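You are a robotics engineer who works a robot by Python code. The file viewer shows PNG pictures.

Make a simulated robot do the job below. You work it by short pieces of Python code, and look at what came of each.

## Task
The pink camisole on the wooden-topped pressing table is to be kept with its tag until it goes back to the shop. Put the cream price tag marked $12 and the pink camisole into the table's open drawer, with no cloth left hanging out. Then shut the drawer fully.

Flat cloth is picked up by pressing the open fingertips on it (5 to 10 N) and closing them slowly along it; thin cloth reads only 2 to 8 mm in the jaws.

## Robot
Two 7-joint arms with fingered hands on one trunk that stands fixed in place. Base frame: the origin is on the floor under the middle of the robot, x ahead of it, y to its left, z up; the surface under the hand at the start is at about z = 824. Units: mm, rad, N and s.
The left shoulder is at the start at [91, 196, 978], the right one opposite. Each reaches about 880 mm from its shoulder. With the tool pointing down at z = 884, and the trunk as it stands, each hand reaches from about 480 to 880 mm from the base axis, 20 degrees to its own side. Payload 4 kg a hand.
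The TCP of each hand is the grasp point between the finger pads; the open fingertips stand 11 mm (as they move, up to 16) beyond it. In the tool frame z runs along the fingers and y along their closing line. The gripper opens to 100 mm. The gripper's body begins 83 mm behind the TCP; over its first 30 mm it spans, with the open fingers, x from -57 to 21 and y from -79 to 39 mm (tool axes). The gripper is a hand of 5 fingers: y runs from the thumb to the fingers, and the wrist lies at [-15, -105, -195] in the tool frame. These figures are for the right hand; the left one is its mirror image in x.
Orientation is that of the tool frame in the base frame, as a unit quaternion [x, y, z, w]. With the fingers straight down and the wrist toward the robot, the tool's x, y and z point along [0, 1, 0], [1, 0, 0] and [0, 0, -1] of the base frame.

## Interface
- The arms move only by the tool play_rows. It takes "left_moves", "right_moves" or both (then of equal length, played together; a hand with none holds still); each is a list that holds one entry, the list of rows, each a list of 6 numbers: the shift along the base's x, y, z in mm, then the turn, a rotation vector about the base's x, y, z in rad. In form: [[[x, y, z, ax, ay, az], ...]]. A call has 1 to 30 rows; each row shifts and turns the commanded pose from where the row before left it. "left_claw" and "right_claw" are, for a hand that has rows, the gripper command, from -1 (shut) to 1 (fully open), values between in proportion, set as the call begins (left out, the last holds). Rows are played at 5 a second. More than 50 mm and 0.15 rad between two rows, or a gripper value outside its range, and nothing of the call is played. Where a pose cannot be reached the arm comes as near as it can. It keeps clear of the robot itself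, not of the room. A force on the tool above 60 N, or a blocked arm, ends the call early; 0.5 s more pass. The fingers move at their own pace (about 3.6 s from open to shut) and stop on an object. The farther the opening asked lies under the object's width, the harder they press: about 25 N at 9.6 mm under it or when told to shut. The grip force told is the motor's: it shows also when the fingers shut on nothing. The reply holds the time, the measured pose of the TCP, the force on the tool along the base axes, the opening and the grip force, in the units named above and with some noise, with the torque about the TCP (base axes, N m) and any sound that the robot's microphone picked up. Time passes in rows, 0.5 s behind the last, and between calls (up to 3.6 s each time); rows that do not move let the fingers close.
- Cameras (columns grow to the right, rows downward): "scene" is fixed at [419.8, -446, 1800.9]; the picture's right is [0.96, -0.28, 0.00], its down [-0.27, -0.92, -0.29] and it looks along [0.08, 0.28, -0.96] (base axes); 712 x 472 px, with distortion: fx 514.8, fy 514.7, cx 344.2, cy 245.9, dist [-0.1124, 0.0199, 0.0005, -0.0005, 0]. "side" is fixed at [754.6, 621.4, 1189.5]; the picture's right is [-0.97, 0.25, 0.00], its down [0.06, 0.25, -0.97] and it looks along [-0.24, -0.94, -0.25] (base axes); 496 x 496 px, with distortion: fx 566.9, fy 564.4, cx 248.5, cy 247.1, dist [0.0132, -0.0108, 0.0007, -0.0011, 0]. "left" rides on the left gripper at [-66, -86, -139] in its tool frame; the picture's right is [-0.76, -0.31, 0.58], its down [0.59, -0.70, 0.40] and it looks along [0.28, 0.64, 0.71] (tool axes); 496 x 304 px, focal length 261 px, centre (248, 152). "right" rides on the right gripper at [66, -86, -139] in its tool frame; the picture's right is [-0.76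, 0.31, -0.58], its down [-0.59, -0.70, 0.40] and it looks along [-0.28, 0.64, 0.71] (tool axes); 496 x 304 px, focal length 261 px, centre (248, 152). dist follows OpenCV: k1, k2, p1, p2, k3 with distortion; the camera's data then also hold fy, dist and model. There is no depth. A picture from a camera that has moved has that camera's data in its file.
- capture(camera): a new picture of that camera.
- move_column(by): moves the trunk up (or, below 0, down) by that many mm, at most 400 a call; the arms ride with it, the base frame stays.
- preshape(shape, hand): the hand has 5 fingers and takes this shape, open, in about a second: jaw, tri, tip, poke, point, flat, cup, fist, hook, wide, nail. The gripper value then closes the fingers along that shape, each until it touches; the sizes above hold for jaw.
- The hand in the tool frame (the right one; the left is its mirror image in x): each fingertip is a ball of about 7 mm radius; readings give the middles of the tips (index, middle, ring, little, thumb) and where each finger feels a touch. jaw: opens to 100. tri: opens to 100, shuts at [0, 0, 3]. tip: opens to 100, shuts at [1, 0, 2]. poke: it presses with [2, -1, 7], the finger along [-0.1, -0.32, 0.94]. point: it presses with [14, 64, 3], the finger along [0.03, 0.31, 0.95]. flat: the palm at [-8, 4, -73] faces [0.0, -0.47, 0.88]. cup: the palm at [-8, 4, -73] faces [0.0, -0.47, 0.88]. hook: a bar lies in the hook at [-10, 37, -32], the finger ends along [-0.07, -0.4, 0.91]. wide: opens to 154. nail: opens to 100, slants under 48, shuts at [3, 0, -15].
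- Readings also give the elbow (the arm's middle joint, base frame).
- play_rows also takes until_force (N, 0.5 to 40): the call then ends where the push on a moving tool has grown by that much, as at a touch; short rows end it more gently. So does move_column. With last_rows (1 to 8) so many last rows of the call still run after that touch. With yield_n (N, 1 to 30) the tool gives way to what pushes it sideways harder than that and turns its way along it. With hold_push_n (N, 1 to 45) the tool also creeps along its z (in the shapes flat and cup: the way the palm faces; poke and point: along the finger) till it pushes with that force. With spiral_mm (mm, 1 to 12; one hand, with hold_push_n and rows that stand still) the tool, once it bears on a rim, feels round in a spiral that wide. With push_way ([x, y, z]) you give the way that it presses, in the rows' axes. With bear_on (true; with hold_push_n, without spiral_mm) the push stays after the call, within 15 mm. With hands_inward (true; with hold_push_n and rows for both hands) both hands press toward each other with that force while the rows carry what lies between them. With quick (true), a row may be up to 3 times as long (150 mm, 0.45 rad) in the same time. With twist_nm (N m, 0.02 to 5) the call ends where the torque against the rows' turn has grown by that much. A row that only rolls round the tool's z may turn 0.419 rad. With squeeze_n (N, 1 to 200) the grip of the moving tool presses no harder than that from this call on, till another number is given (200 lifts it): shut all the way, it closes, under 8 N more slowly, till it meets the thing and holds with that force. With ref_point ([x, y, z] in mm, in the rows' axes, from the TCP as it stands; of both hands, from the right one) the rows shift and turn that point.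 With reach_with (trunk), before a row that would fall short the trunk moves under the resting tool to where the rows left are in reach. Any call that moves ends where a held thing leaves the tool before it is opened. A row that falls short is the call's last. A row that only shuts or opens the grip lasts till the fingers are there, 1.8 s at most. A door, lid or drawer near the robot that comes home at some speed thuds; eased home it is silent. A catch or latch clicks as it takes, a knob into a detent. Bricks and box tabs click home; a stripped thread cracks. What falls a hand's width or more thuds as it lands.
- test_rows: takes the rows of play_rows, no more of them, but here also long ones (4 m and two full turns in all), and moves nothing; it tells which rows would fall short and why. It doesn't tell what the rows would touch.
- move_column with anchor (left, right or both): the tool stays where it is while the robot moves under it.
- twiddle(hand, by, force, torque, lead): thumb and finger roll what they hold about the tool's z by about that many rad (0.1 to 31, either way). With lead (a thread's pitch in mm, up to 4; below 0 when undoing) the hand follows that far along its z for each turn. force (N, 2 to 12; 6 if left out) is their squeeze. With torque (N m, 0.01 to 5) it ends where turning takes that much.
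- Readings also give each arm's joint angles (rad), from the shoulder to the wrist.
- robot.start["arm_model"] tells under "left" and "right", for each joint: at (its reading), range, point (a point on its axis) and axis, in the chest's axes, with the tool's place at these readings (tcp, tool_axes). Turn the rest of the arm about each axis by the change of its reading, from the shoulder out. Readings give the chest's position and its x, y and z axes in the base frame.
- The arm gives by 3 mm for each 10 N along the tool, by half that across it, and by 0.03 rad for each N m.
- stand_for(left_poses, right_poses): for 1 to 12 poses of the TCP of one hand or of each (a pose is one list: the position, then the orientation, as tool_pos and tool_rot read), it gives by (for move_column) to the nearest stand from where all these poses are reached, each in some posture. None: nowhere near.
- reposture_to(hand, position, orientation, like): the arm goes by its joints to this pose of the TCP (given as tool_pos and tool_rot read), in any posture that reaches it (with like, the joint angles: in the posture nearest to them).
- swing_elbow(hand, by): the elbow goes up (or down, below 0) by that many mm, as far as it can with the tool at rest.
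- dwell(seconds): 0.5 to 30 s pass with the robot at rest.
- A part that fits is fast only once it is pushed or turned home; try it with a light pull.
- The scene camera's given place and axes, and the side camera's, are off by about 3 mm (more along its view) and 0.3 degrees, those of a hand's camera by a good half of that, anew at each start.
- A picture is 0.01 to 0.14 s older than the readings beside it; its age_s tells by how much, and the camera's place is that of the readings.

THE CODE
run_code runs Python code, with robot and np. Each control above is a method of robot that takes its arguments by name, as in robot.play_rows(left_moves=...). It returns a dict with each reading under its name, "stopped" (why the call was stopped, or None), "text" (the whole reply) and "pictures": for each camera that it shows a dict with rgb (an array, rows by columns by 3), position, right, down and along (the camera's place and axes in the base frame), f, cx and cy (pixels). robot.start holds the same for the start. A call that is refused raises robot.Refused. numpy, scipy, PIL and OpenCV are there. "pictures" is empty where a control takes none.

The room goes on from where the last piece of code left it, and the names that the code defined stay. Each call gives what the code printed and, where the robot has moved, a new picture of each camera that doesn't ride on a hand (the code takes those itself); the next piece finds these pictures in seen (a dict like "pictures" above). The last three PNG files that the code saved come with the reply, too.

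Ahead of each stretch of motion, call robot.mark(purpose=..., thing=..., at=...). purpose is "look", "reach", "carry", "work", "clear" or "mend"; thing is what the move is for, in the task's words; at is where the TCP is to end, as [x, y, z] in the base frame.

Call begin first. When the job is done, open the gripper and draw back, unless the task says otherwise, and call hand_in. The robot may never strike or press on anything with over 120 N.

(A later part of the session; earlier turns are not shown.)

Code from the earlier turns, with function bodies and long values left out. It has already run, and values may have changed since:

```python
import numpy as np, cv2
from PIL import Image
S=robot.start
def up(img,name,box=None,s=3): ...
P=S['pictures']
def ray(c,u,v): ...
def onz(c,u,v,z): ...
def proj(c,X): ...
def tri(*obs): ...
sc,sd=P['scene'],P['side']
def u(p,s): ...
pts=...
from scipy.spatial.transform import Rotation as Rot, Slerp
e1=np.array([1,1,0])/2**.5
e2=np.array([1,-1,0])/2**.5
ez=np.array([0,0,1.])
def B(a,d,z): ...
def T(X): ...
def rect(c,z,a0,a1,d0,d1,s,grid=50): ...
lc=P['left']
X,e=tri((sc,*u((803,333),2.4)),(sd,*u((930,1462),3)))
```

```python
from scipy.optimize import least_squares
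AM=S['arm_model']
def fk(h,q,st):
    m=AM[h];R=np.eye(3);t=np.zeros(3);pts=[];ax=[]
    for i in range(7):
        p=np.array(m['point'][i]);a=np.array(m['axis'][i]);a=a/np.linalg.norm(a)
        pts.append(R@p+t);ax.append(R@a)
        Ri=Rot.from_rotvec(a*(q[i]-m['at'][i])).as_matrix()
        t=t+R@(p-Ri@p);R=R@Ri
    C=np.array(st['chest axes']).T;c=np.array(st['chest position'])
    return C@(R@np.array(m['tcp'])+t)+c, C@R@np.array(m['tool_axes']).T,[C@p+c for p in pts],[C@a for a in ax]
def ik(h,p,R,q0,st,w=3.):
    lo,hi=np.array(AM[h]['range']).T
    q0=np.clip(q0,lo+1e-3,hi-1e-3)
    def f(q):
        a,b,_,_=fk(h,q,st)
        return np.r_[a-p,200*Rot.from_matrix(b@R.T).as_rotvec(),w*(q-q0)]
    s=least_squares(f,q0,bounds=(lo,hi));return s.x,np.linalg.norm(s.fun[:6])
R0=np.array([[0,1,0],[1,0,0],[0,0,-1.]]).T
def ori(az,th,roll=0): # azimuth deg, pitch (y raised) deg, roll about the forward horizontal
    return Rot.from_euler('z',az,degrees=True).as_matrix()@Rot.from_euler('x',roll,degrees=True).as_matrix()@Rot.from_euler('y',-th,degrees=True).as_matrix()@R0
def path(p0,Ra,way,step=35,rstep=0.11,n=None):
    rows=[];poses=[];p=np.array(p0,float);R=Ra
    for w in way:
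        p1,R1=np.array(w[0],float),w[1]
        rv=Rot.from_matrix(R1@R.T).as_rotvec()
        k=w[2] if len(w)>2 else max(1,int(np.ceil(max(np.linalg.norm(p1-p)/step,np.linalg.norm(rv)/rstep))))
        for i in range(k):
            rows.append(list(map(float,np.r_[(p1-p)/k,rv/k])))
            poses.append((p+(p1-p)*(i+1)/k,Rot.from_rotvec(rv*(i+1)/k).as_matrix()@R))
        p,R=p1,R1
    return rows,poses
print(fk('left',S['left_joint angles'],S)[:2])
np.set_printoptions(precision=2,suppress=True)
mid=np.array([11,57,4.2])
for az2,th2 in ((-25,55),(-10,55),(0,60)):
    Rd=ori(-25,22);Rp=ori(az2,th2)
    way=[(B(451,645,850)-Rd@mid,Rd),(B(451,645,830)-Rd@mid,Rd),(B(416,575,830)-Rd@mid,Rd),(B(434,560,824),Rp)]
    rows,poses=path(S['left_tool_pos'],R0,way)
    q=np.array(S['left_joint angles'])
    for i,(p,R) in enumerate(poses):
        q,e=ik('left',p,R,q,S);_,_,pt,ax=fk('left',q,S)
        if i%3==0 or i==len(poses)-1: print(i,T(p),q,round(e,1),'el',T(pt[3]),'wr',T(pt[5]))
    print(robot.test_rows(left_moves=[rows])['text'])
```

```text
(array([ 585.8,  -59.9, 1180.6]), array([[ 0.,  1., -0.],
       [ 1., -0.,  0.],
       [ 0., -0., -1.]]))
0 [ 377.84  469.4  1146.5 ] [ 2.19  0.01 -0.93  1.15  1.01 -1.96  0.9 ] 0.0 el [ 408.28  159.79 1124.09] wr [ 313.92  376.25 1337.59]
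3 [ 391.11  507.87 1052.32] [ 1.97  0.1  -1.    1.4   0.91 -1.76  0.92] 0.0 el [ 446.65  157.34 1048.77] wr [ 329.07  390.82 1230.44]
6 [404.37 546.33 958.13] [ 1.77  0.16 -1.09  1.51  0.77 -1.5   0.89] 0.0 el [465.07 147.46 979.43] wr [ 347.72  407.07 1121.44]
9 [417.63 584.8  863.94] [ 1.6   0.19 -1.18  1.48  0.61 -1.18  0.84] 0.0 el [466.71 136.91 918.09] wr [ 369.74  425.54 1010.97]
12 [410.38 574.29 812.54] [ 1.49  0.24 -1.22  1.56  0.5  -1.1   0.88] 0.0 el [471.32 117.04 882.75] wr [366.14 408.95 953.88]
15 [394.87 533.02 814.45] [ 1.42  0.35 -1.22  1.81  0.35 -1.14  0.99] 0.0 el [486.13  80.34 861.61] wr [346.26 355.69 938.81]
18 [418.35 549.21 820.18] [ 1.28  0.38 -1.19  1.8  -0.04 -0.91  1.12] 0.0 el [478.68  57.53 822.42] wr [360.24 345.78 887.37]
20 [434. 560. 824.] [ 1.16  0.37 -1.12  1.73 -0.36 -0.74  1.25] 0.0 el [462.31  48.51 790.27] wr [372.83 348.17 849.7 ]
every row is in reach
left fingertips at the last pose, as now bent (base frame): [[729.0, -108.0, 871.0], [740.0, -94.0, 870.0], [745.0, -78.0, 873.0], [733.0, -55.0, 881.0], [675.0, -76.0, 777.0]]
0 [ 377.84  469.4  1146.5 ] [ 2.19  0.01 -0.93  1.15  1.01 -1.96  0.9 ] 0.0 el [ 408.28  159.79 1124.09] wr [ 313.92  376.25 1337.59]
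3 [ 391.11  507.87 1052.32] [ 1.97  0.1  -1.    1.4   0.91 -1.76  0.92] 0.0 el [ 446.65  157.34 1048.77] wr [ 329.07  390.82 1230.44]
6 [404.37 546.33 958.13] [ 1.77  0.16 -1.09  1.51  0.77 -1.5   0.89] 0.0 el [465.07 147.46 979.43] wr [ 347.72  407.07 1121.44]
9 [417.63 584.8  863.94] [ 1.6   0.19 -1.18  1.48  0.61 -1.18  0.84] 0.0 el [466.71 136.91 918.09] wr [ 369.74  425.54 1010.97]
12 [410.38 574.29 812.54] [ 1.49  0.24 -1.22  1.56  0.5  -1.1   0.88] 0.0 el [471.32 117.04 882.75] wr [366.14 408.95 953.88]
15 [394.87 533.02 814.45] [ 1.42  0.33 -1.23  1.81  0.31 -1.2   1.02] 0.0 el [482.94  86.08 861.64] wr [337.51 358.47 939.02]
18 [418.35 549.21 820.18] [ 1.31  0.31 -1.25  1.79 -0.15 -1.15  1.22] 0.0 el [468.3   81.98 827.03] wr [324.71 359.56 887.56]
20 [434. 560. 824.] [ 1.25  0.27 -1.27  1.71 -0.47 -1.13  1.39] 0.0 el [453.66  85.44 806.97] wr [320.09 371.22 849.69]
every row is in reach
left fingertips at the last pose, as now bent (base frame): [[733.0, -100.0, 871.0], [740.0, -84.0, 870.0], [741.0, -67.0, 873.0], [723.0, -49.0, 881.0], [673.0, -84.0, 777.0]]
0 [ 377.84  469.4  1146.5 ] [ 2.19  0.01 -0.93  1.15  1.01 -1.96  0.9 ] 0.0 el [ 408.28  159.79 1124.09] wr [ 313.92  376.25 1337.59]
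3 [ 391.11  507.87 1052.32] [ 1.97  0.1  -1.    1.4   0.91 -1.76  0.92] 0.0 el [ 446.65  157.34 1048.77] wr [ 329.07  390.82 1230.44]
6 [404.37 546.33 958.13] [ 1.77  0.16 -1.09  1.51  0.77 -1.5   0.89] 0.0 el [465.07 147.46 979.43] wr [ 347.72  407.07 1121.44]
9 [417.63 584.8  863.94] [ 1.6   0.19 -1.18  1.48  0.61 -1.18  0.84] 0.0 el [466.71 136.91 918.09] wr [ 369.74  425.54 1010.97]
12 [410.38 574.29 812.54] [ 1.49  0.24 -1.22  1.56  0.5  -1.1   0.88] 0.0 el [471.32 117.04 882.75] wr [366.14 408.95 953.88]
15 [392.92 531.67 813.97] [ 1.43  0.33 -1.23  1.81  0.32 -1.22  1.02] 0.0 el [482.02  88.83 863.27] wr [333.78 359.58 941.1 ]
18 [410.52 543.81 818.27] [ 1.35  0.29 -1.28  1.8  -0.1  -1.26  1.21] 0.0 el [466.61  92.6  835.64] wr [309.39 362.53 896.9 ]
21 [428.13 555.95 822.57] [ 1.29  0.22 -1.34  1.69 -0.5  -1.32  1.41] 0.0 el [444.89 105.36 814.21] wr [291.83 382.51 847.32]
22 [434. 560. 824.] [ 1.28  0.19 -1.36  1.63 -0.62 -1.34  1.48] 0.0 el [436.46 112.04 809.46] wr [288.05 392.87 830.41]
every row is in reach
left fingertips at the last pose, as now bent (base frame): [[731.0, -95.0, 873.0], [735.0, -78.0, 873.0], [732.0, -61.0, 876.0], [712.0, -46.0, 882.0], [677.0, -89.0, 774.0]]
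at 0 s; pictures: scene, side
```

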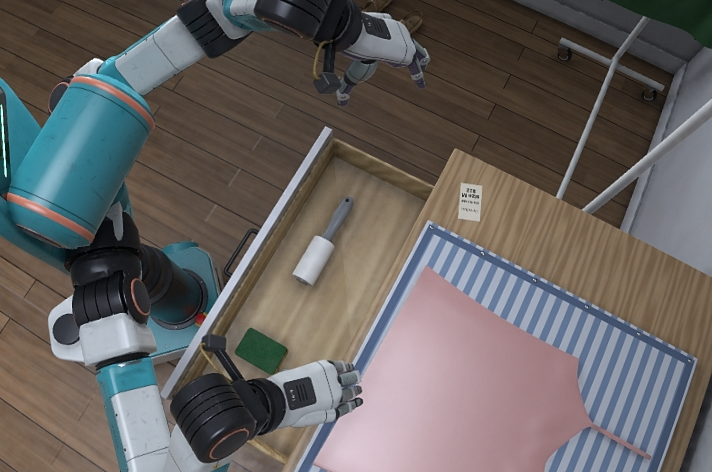

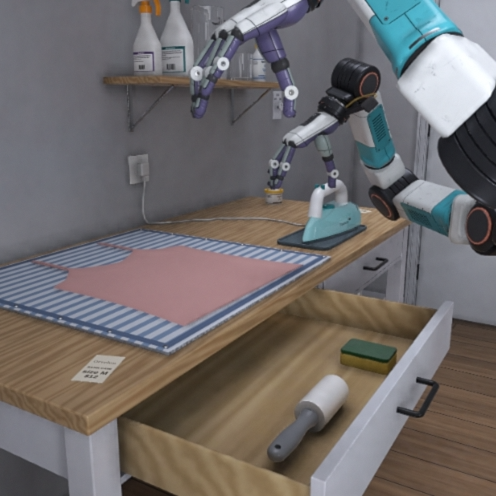

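```python
from scipy.interpolate import CubicSpline, PchipInterpolator
st=S
def pose(h): return np.array(st[h+'_tool_pos'],float),Rot.from_quat(st[h+'_tool_rot']).as_matrix()
def smooth(h,way,step=36,rstep=0.11,n=None,start=None):
    p0,Ra=start if start is not None else pose(h)
    ps=np.array([p0]+[w[0] for w in way]);Rs=Rot.from_matrix(np.array([Ra]+[w[1] for w in way]))
    seg=[max(np.linalg.norm(ps[i+1]-ps[i])/step,(Rs[i+1]*Rs[i].inv()).magnitude()/rstep,1e-3) for i in range(len(way))]
    s=np.r_[0,np.cumsum(seg)]
    cs=PchipInterpolator(s,T(ps));sl=Slerp(s,Rs)
    if n is None: n=int(np.ceil(s[-1]))+2
    w=np.minimum(np.minimum(np.arange(1,n+1),np.arange(n,0,-1)),3).astype(float)
    t=np.clip(np.r_[0,np.cumsum(w)/w.sum()*s[-1]],0,s[-1])
    pp=np.array([B(*x) for x in cs(t)]);RR=sl(t)
    rows=[list(map(float,np.r_[pp[i+1]-pp[i],(RR[i+1]*RR[i].inv()).as_rotvec()])) for i in range(n)]
    return rows
def tips(h):
    p,R=pose(h);return T(np.array(st[h+'_fingertips'])@R.T+p)
def rep(h):
    p,R=pose(h);_,_,pt,_=fk(h,st[h+'_joint angles'],st)
    print('t',st['time_s'],'stopped',st['stopped'],'| tcp',T(p),'F',T(st[h+'_ft_force']),'w',st[h+'_width'],'g',st[h+'_grasp_force'])
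    print(' q',st[h+'_joint angles'],'elbow',T(st[h+'_elbow']),'wrist',T(pt[5]),'chest',st['chest position'])
    print(' tips',tips(h).round(1).tolist())
    for k in st:
        if k not in S: print(' ',k,st[k])
def play(h,rows,claw=None,**kw):
    global st
    a={h+'_moves':[rows]}
    if claw is not None: a[h+'_claw']=claw
    st=robot.play_rows(**a,**kw);rep(h);return st
def cap(c): return robot.capture(camera=c)['pictures'][c]
Rd=ori(-25,22,10)
im_=np.array([2.5,56,2.])   # between index and middle tips
tgt=B(451,652,848)-Rd@im_
print(T(np.array(S['left_fingertips'])@Rd.T+tgt))
robot.mark(purpose='reach',thing='cream price tag',at=list(map(float,tgt-[0,0,18])))
play('left',smooth('left',[(tgt,Rd)]))
c=cap('left');up(c['rgb'],'a.png',s=3)
Image.fromarray(rect(c,822,320,580,520,740,4,20)).save('b.png')
```

```text
[[442.23 653.35 848.38]
 [459.64 650.27 847.56]
 [474.22 644.71 855.25]
 [481.23 628.67 874.31]
 [419.78 551.28 804.05]]
t 3.2 stopped None | tcp [434.45 603.44 832.3 ] F [-0.78 -0.92  0.2 ] w 99.7 g 0.0
 q [1.766, 0.183, -1.517, 1.391, 0.627, -1.011, 0.93] elbow [472.63 143.54 965.  ] wrist [365.51 446.03 975.35] chest [70.7, -0.9, 983.4]
 tips [[443.0, 654.6, 851.8], [460.4, 651.5, 850.9], [475.0, 646.0, 858.6], [482.0, 630.0, 877.7], [420.3, 552.4, 807.8]]
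  left joints allow a turn about the tool's z of [1.571, -1.571]
at 3 s; pictures: scene, side, a.png, b.png
```

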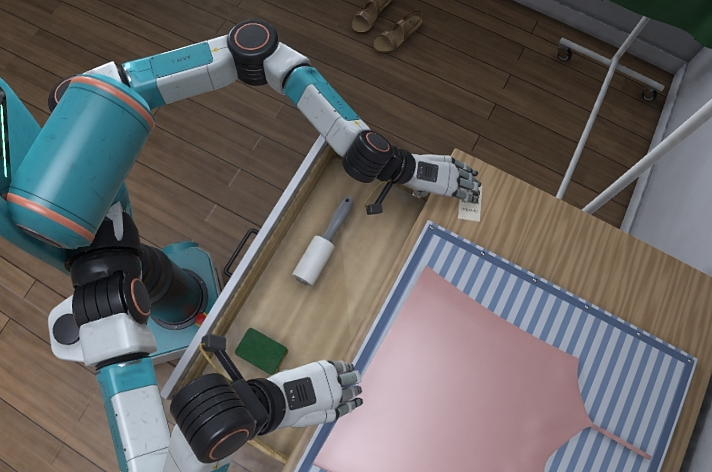

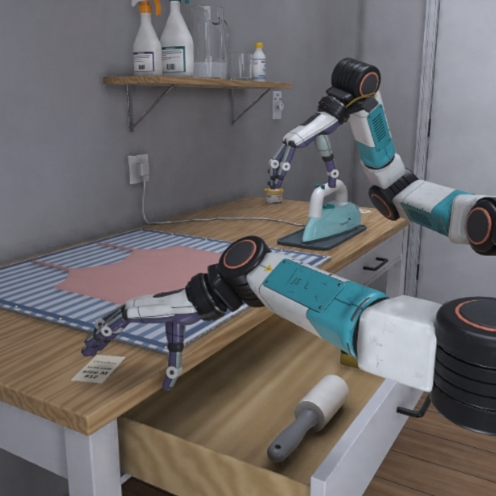

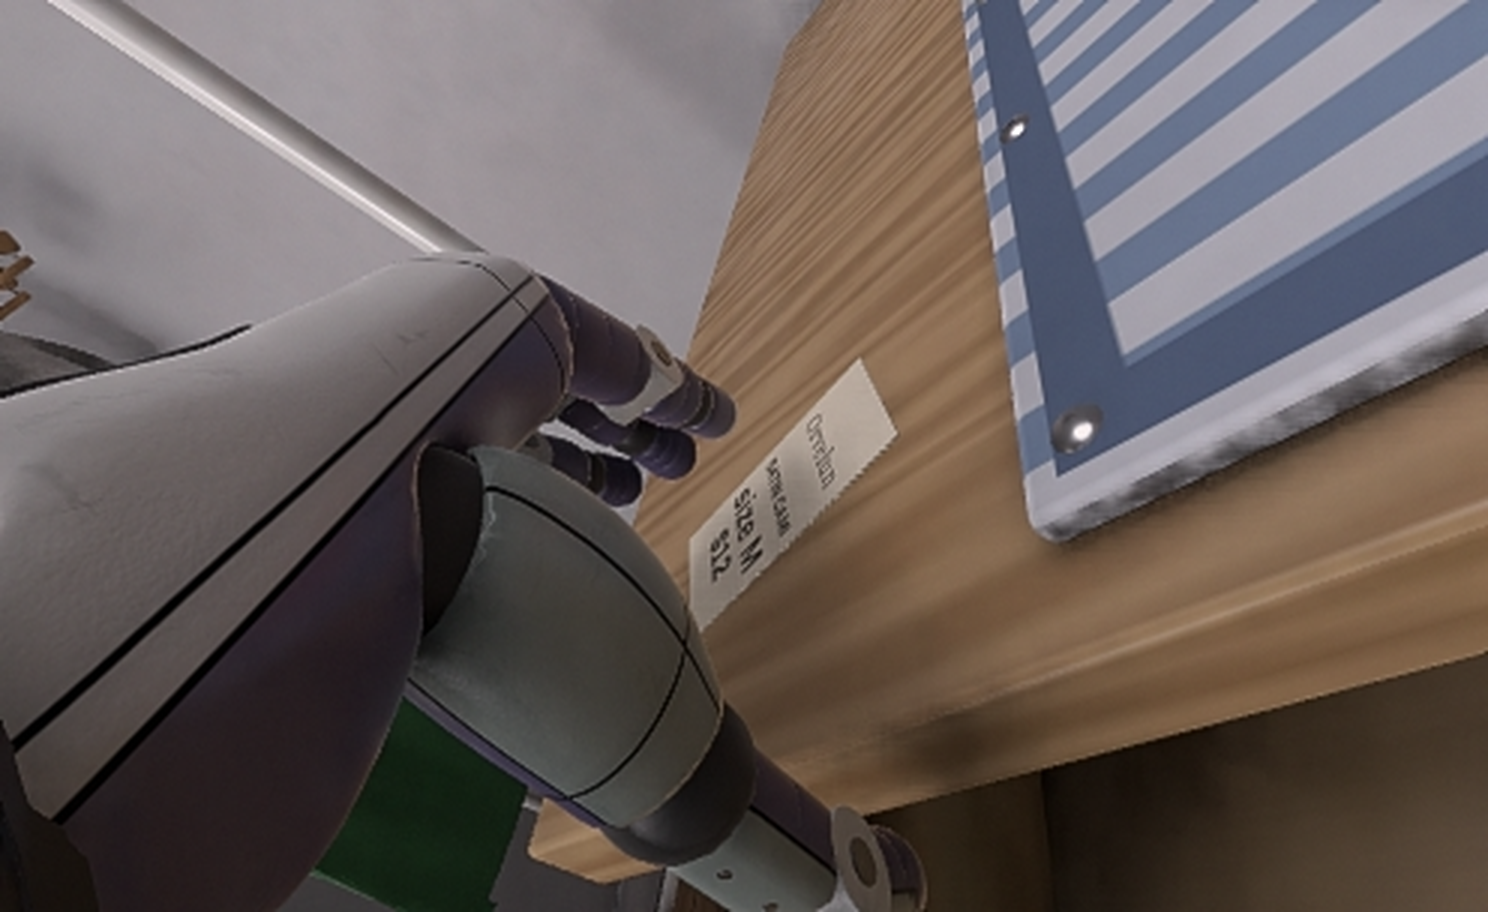

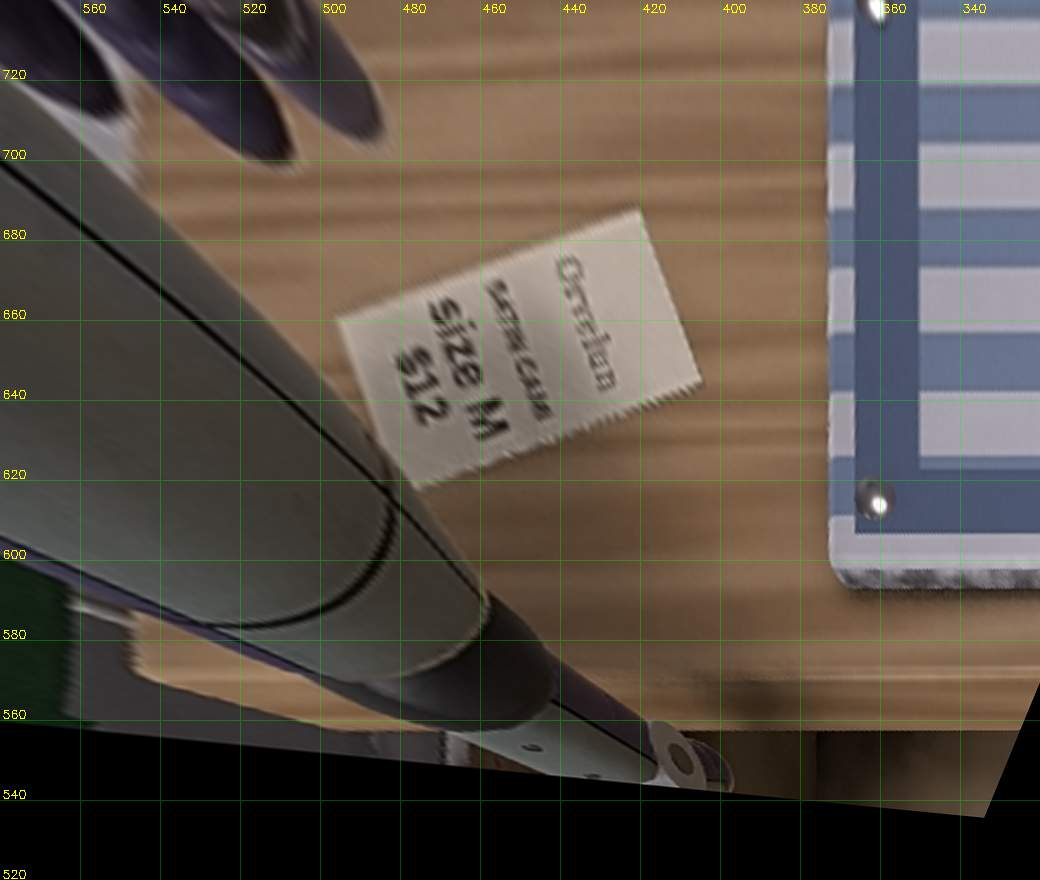

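```python
play('left',[[0,0,-5,0,0,0]]*3+[[0,0,-2,0,0,0]]*7,until_force=2.0)
print(st['text'])
c=cap('left');up(c['rgb'],'a.png',s=3)
```

```text
t 5.7 stopped stopped in row 10 (left hand): the force on the tool changed by as much as was asked; the commanded pose now lies on the row's line, as far along as the tool got | tcp [434.09 601.54 807.3 ] F [-0.28  0.57  1.2 ] w 99.6 g 0.0
 q [1.719, 0.185, -1.525, 1.395, 0.565, -0.993, 0.958] elbow [467.04 143.05 949.7 ] wrist [364.66 444.8  950.  ] chest [70.8, -0.9, 983.4]
 tips [[442.6, 652.8, 826.9], [460.9, 651.1, 826.9], [474.6, 643.9, 833.8], [481.6, 627.9, 852.9], [420.0, 550.7, 782.6]]
  left_touch [[-6.2, 53.9, 4.7], [9.8, 55.0, 9.2], None, None, None]
  left joints allow a turn about the tool's z of [1.571, -1.571]
  stopped in row 10 (left hand) the force on the tool changed by as much as was asked; the commanded pose now lies on the row's line, as far along as the tool got
time_s: 5.7
left_tool_pos: [732.3, -118.4, 807.3]
left_tool_rot: [0.833, 0.512, 0.174, 0.115]
left_ft_force: [0.2, -0.6, 1.2]
left_ft_torque: [-0.03, -0.03, 0.01]
left_width: 99.6
left_grasp_force: 0.0
left_shape: jaw
left_fingertips: [[-6.1, 55.2, -0.2], [11.4, 58.4, 4.3], [27.7, 58.1, -0.3], [42.9, 52.6, -20.5], [-0.1, -58.2, 3.5]]
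left_touch: [[-6.2, 53.9, 4.7], [9.8, 55.0, 9.2], -, -, -]
left_joint angles: [1.719, 0.185, -1.525, 1.395, 0.565, -0.993, 0.958]
left_elbow: [431.4, 229.1, 949.7]
right_tool_pos: [380.3, -408.8, 1032.2]
right_tool_rot: [0.706, 0.709, 0.0, 0.0]
right_ft_force: [0.1, 0.3, 0.1]
right_ft_torque: [0.02, -0.03, -0.03]
right_width: 99.6
right_grasp_force: 0.1
right_shape: jaw
right_fingertips: [[6.3, 54.4, 0.0], [-11.7, 57.6, 4.1], [-27.8, 56.6, -0.9], [-42.9, 52.7, -21.2], [0.3, -58.0, 2.8]]
right_joint angles: [0.319, 1.513, 0.88, 2.086, 1.686, -1.866, 0.492]
right_elbow: [108.5, -540.7, 984.3]
left joints allow a turn about the tool's z of: [1.571, -1.571]
trunk travel left (down, up): [-179.0, 567.0]
chest position: [70.8, -0.9, 983.4]
chest axes: [[0.9713, 0.0, -0.238], [0.0001, 1.0, 0.0001], [0.238, -0.0001, 0.9713]]
stopped in row 10 (left hand): the force on the tool changed by as much as was asked; the commanded pose now lies on the row's line, as far along as the tool got
at 6 s; pictures: scene, side, a.png
```

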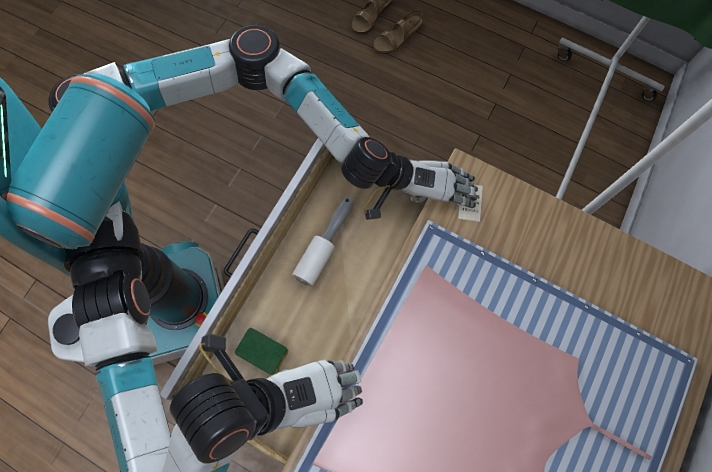

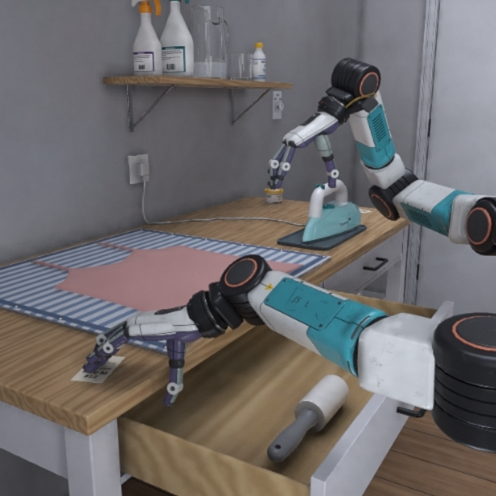

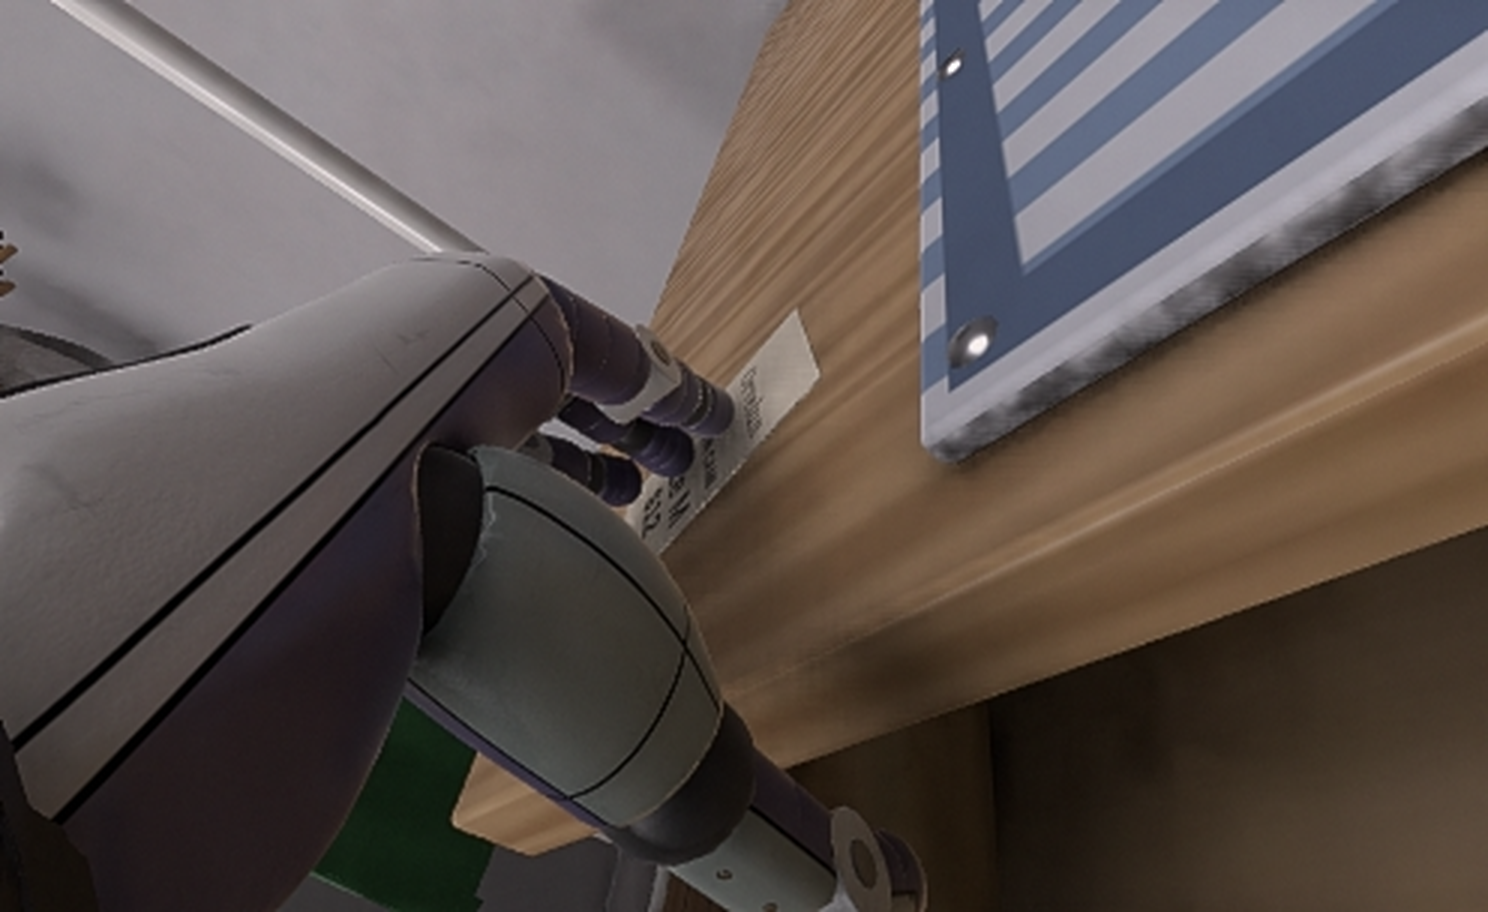

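```python
p,R=pose('left');tp=tips('left');m=B(*(tp[0]+tp[1])/2)
dv=B(-26,-69,0);yaw=np.radians(25)
w=np.array([1,2,3,3,3,3,3,3,2,1.]);w/=w.sum()
rows=[list(map(float,np.r_[dv*k,0,0,yaw*k])) for k in w]
end=m+dv+Rot.from_rotvec([0,0,yaw]).apply(p-m)
robot.mark(purpose='work',thing='cream price tag',at=list(map(float,end)))
play('left',rows,ref_point=list(map(float,m-p)),hold_push_n=2.5,push_way=[0,0,-1])
c=cap('left');up(c['rgb'],'a.png',s=3)
Image.fromarray(np.hstack([rect(k,822,340,520,510,680,3.5,20) for k in (c,cap('scene'),cap('side'))])).save('b.png')
```

```text
t 8.2 stopped None | tcp [387.78 545.75 808.3 ] F [1.06 0.78 5.2 ] w 89.0 g 0.0
 q [1.688, 0.075, -1.515, 1.574, 0.4, -1.618, 1.346] elbow [441.66 170.13 938.7 ] wrist [257.28 430.63 949.74] chest [70.5, -1.0, 983.5]
 tips [[414.0, 584.9, 825.6], [431.5, 577.4, 827.4], [442.3, 566.8, 835.3], [441.7, 549.1, 854.2], [353.6, 505.8, 783.0]]
  left_touch [[-6.4, 48.3, 4.5], [9.6, 53.0, 10.0], None, None, None]
  left joints allow a turn about the tool's z of [2.618, -1.396]
at 9 s; pictures: scene, side, a.png, b.png
```

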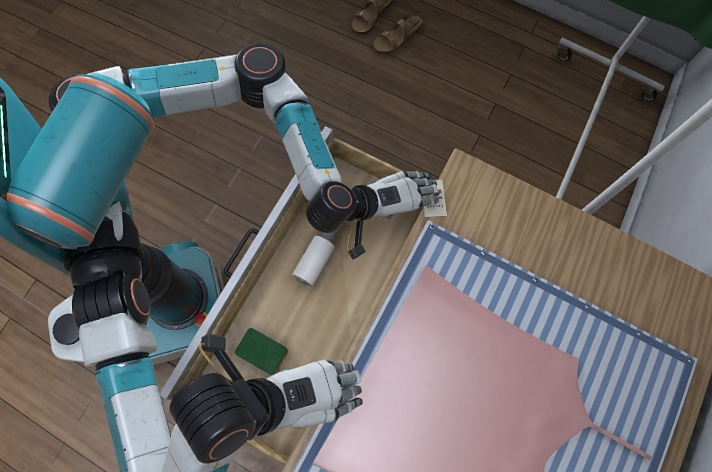

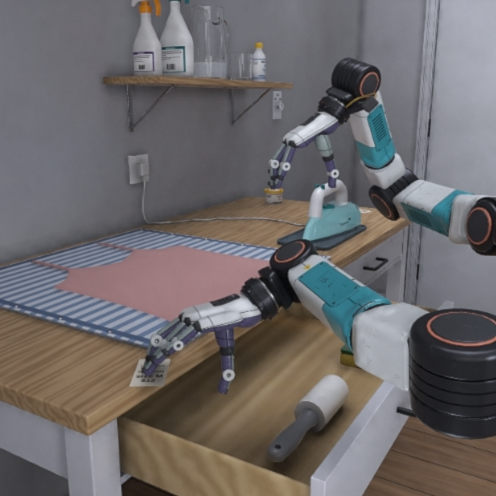

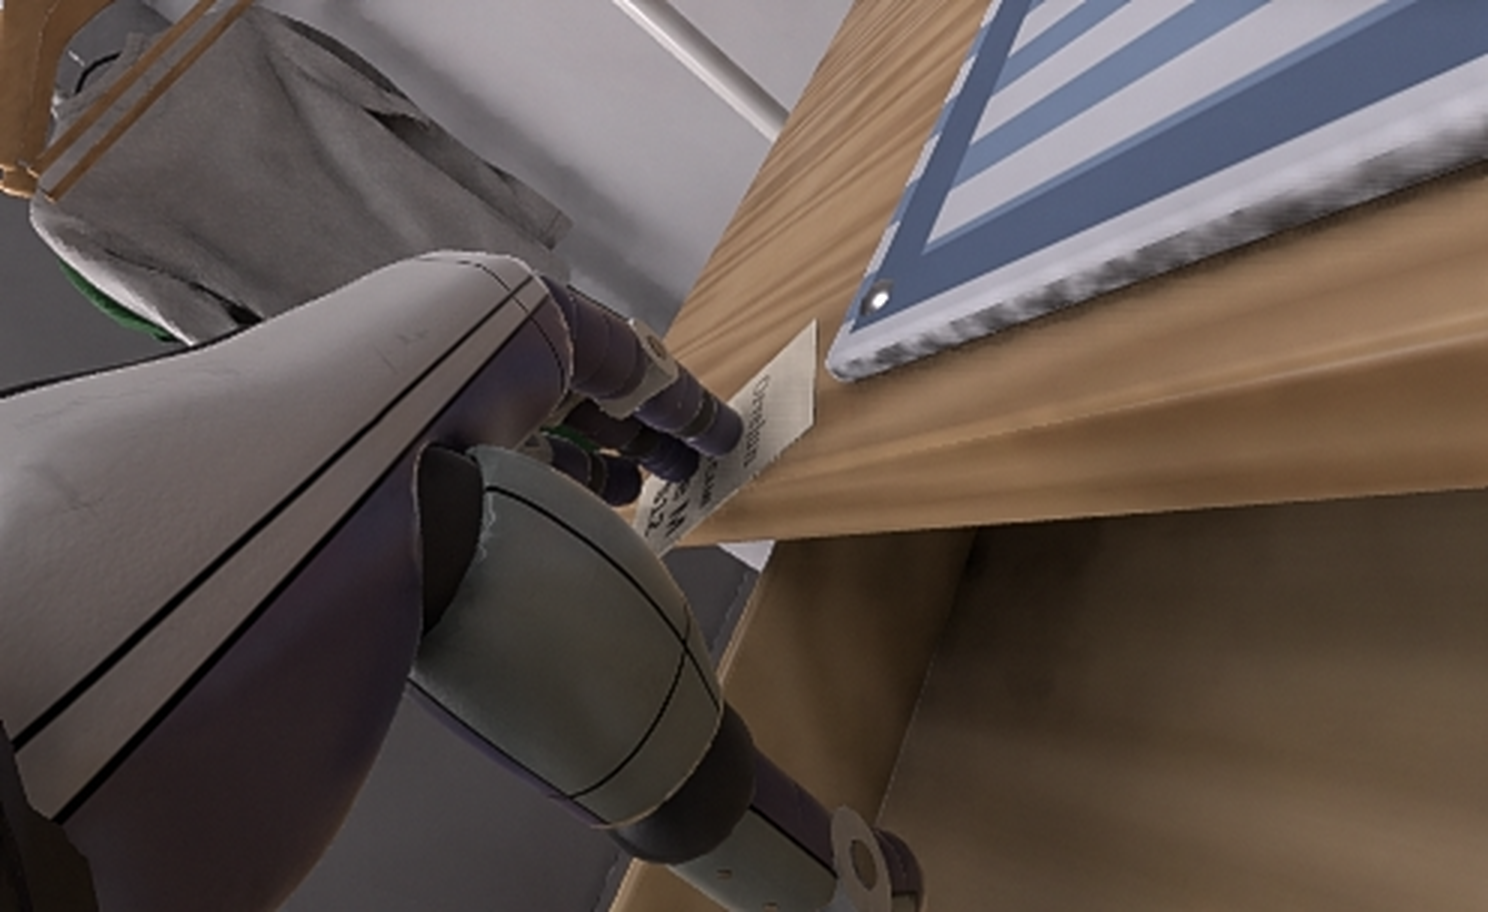

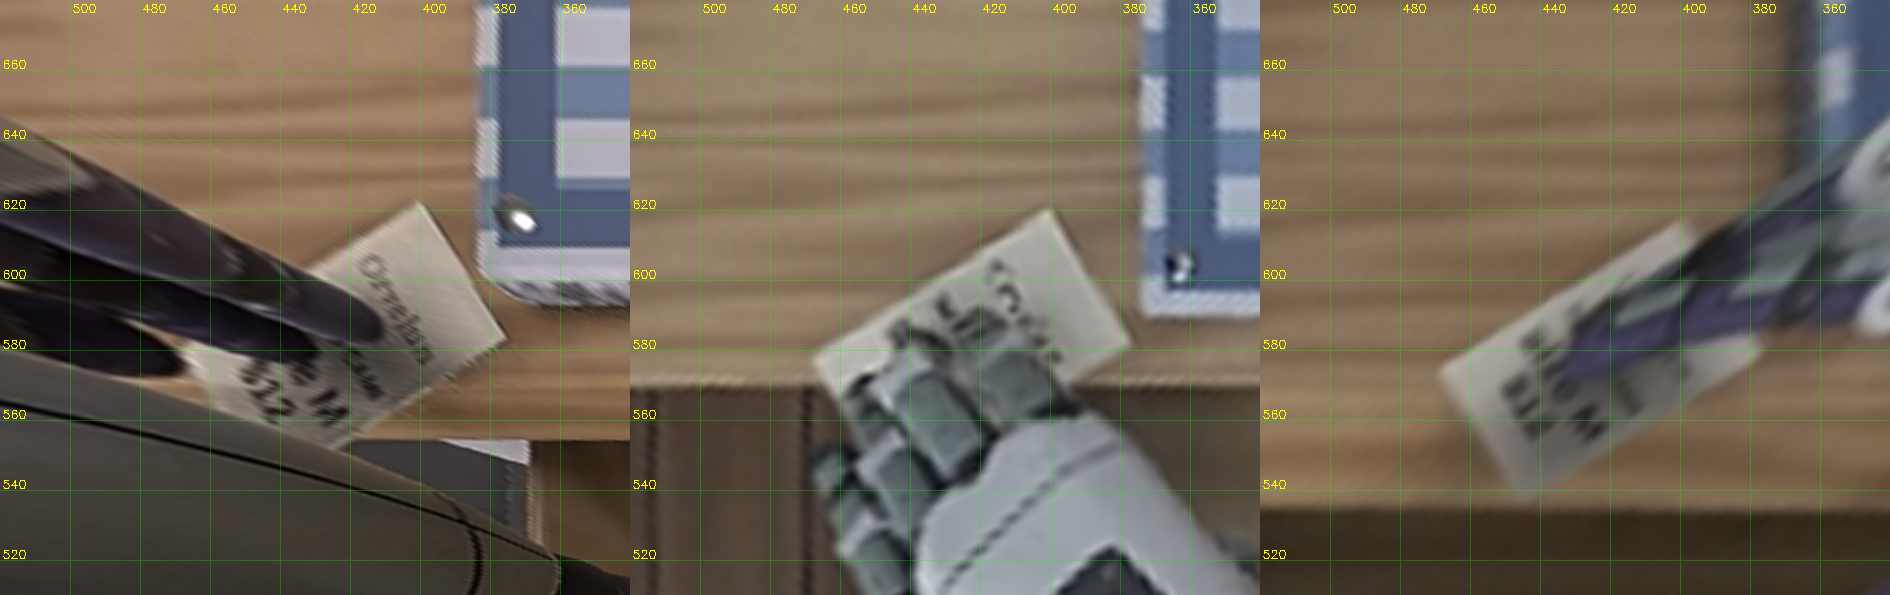

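```python
def sim(h,rows,every=3):
    p,R=pose(h);q=np.array(st[h+'_joint angles'])
    for i,r in enumerate(rows):
        p=p+r[:3];R=Rot.from_rotvec(r[3:]).as_matrix()@R
        q,e=ik(h,p,R,q,st);_,_,pt,ax=fk(h,q,st)
        if i%every==0 or i==len(rows)-1: print(i,T(p).round(),q,round(e,1),'el',T(pt[3]).round(),'j5',T(pt[4]).round(),'wr',T(pt[5]).round(),'ax6',T(ax[5]))
    print(robot.test_rows(**{h+'_moves':[rows]})['text'])
p,R=pose('left')
Rp=ori(-5,57,0);pp=B(435,561.5,823)-Rp@[0,0,3]
rows=[[0,0,7,0,0,0]]+smooth('left',[(B(400,548,820),ori(-2,32,7)),(pp,Rp)],n=12,start=(p+[0,0,7],R))
sim('left',rows)
```

```text
0 [388. 546. 815.] [ 1.7   0.08 -1.51  1.57  0.41 -1.62  1.34] 0.0 el [441. 170. 942.] j5 [398. 267. 944.] wr [259. 431. 955.] ax6 [-0.41 -0.29 -0.87]
3 [396. 547. 819.] [ 1.68  0.13 -1.55  1.65  0.29 -1.56  1.4 ] 0.0 el [454. 156. 937.] j5 [409. 252. 935.] wr [266. 413. 939.] ax6 [-0.31 -0.25 -0.92]
6 [410. 551. 822.] [ 1.66  0.19 -1.61  1.71  0.07 -1.48  1.51] 0.0 el [467. 138. 925.] j5 [421. 234. 916.] wr [277. 394. 906.] ax6 [-0.14 -0.19 -0.97]
9 [424. 555. 824.] [ 1.62  0.24 -1.67  1.71 -0.17 -1.42  1.65] 0.0 el [473. 126. 911.] j5 [431. 221. 894.] wr [291. 383. 869.] ax6 [ 0.05 -0.11 -0.99]
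12 [433. 560. 825.] [ 1.59  0.25 -1.71  1.68 -0.34 -1.39  1.75] 0.0 el [475. 120. 901.] j5 [436. 215. 878.] wr [303. 381. 843.] ax6 [ 0.18 -0.06 -0.98]
every row is in reach
left fingertips at the last pose, as now bent (base frame): [[730.0, -98.0, 862.0], [737.0, -81.0, 868.0], [736.0, -64.0, 871.0], [717.0, -47.0, 879.0], [672.0, -86.0, 773.0]]
at 11 s; pictures: scene, side
```

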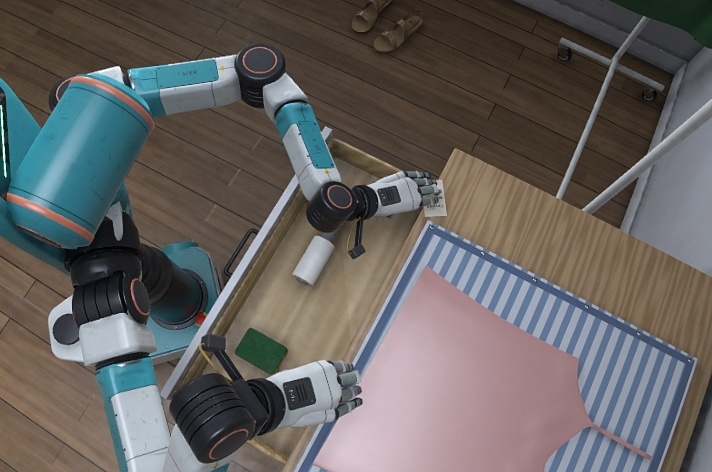

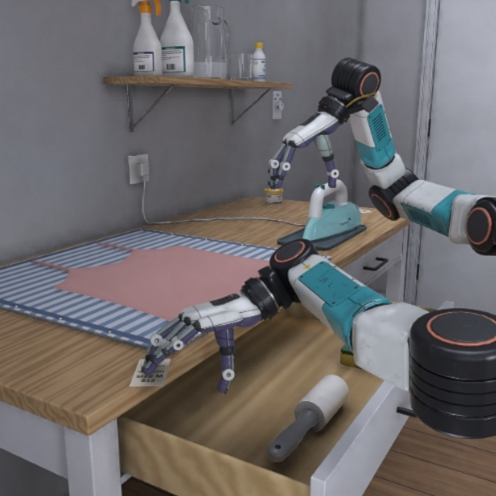

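```python
robot.mark(purpose='reach',thing='cream price tag',at=list(map(float,pp)))
play('left',rows,claw=-0.46)
c=cap('left');up(c['rgb'],'a.png',(130,70,370,270),5)
sd2=cap('side');up(sd2['rgb'],'c.png',(100,310,260,440),7)
Image.fromarray(np.hstack([rect(k,822,340,520,510,680,3.5,20) for k in (cap('scene'),sd2)])).save('b.png')
print(st['left_fingertips'])
```

```text
t 14.0 stopped None | tcp [432.47 560.03 821.9 ] F [ 0.64 -0.07 -0.5 ] w 24.8 g 0.0
 q [1.588, 0.246, -1.703, 1.679, -0.326, -1.391, 1.744] elbow [477.44 120.49 898.  ] wrist [301.63 381.87 843.21] chest [71.4, -0.4, 983.4]
 tips [[437.2, 575.7, 836.0], [450.3, 564.4, 836.2], [461.7, 551.4, 839.0], [466.9, 534.6, 847.2], [426.2, 553.7, 802.5]]
  left joints allow a turn about the tool's z of [3.665, -2.269]
[[-6.5, 20.1, 4.7], [10.8, 20.1, 4.5], [27.9, 21.0, 0.8], [42.7, 22.6, -11.7], [-0.7, -21.1, 3.3]]
at 14 s; pictures: scene, side, a.png, c.png, b.png
```

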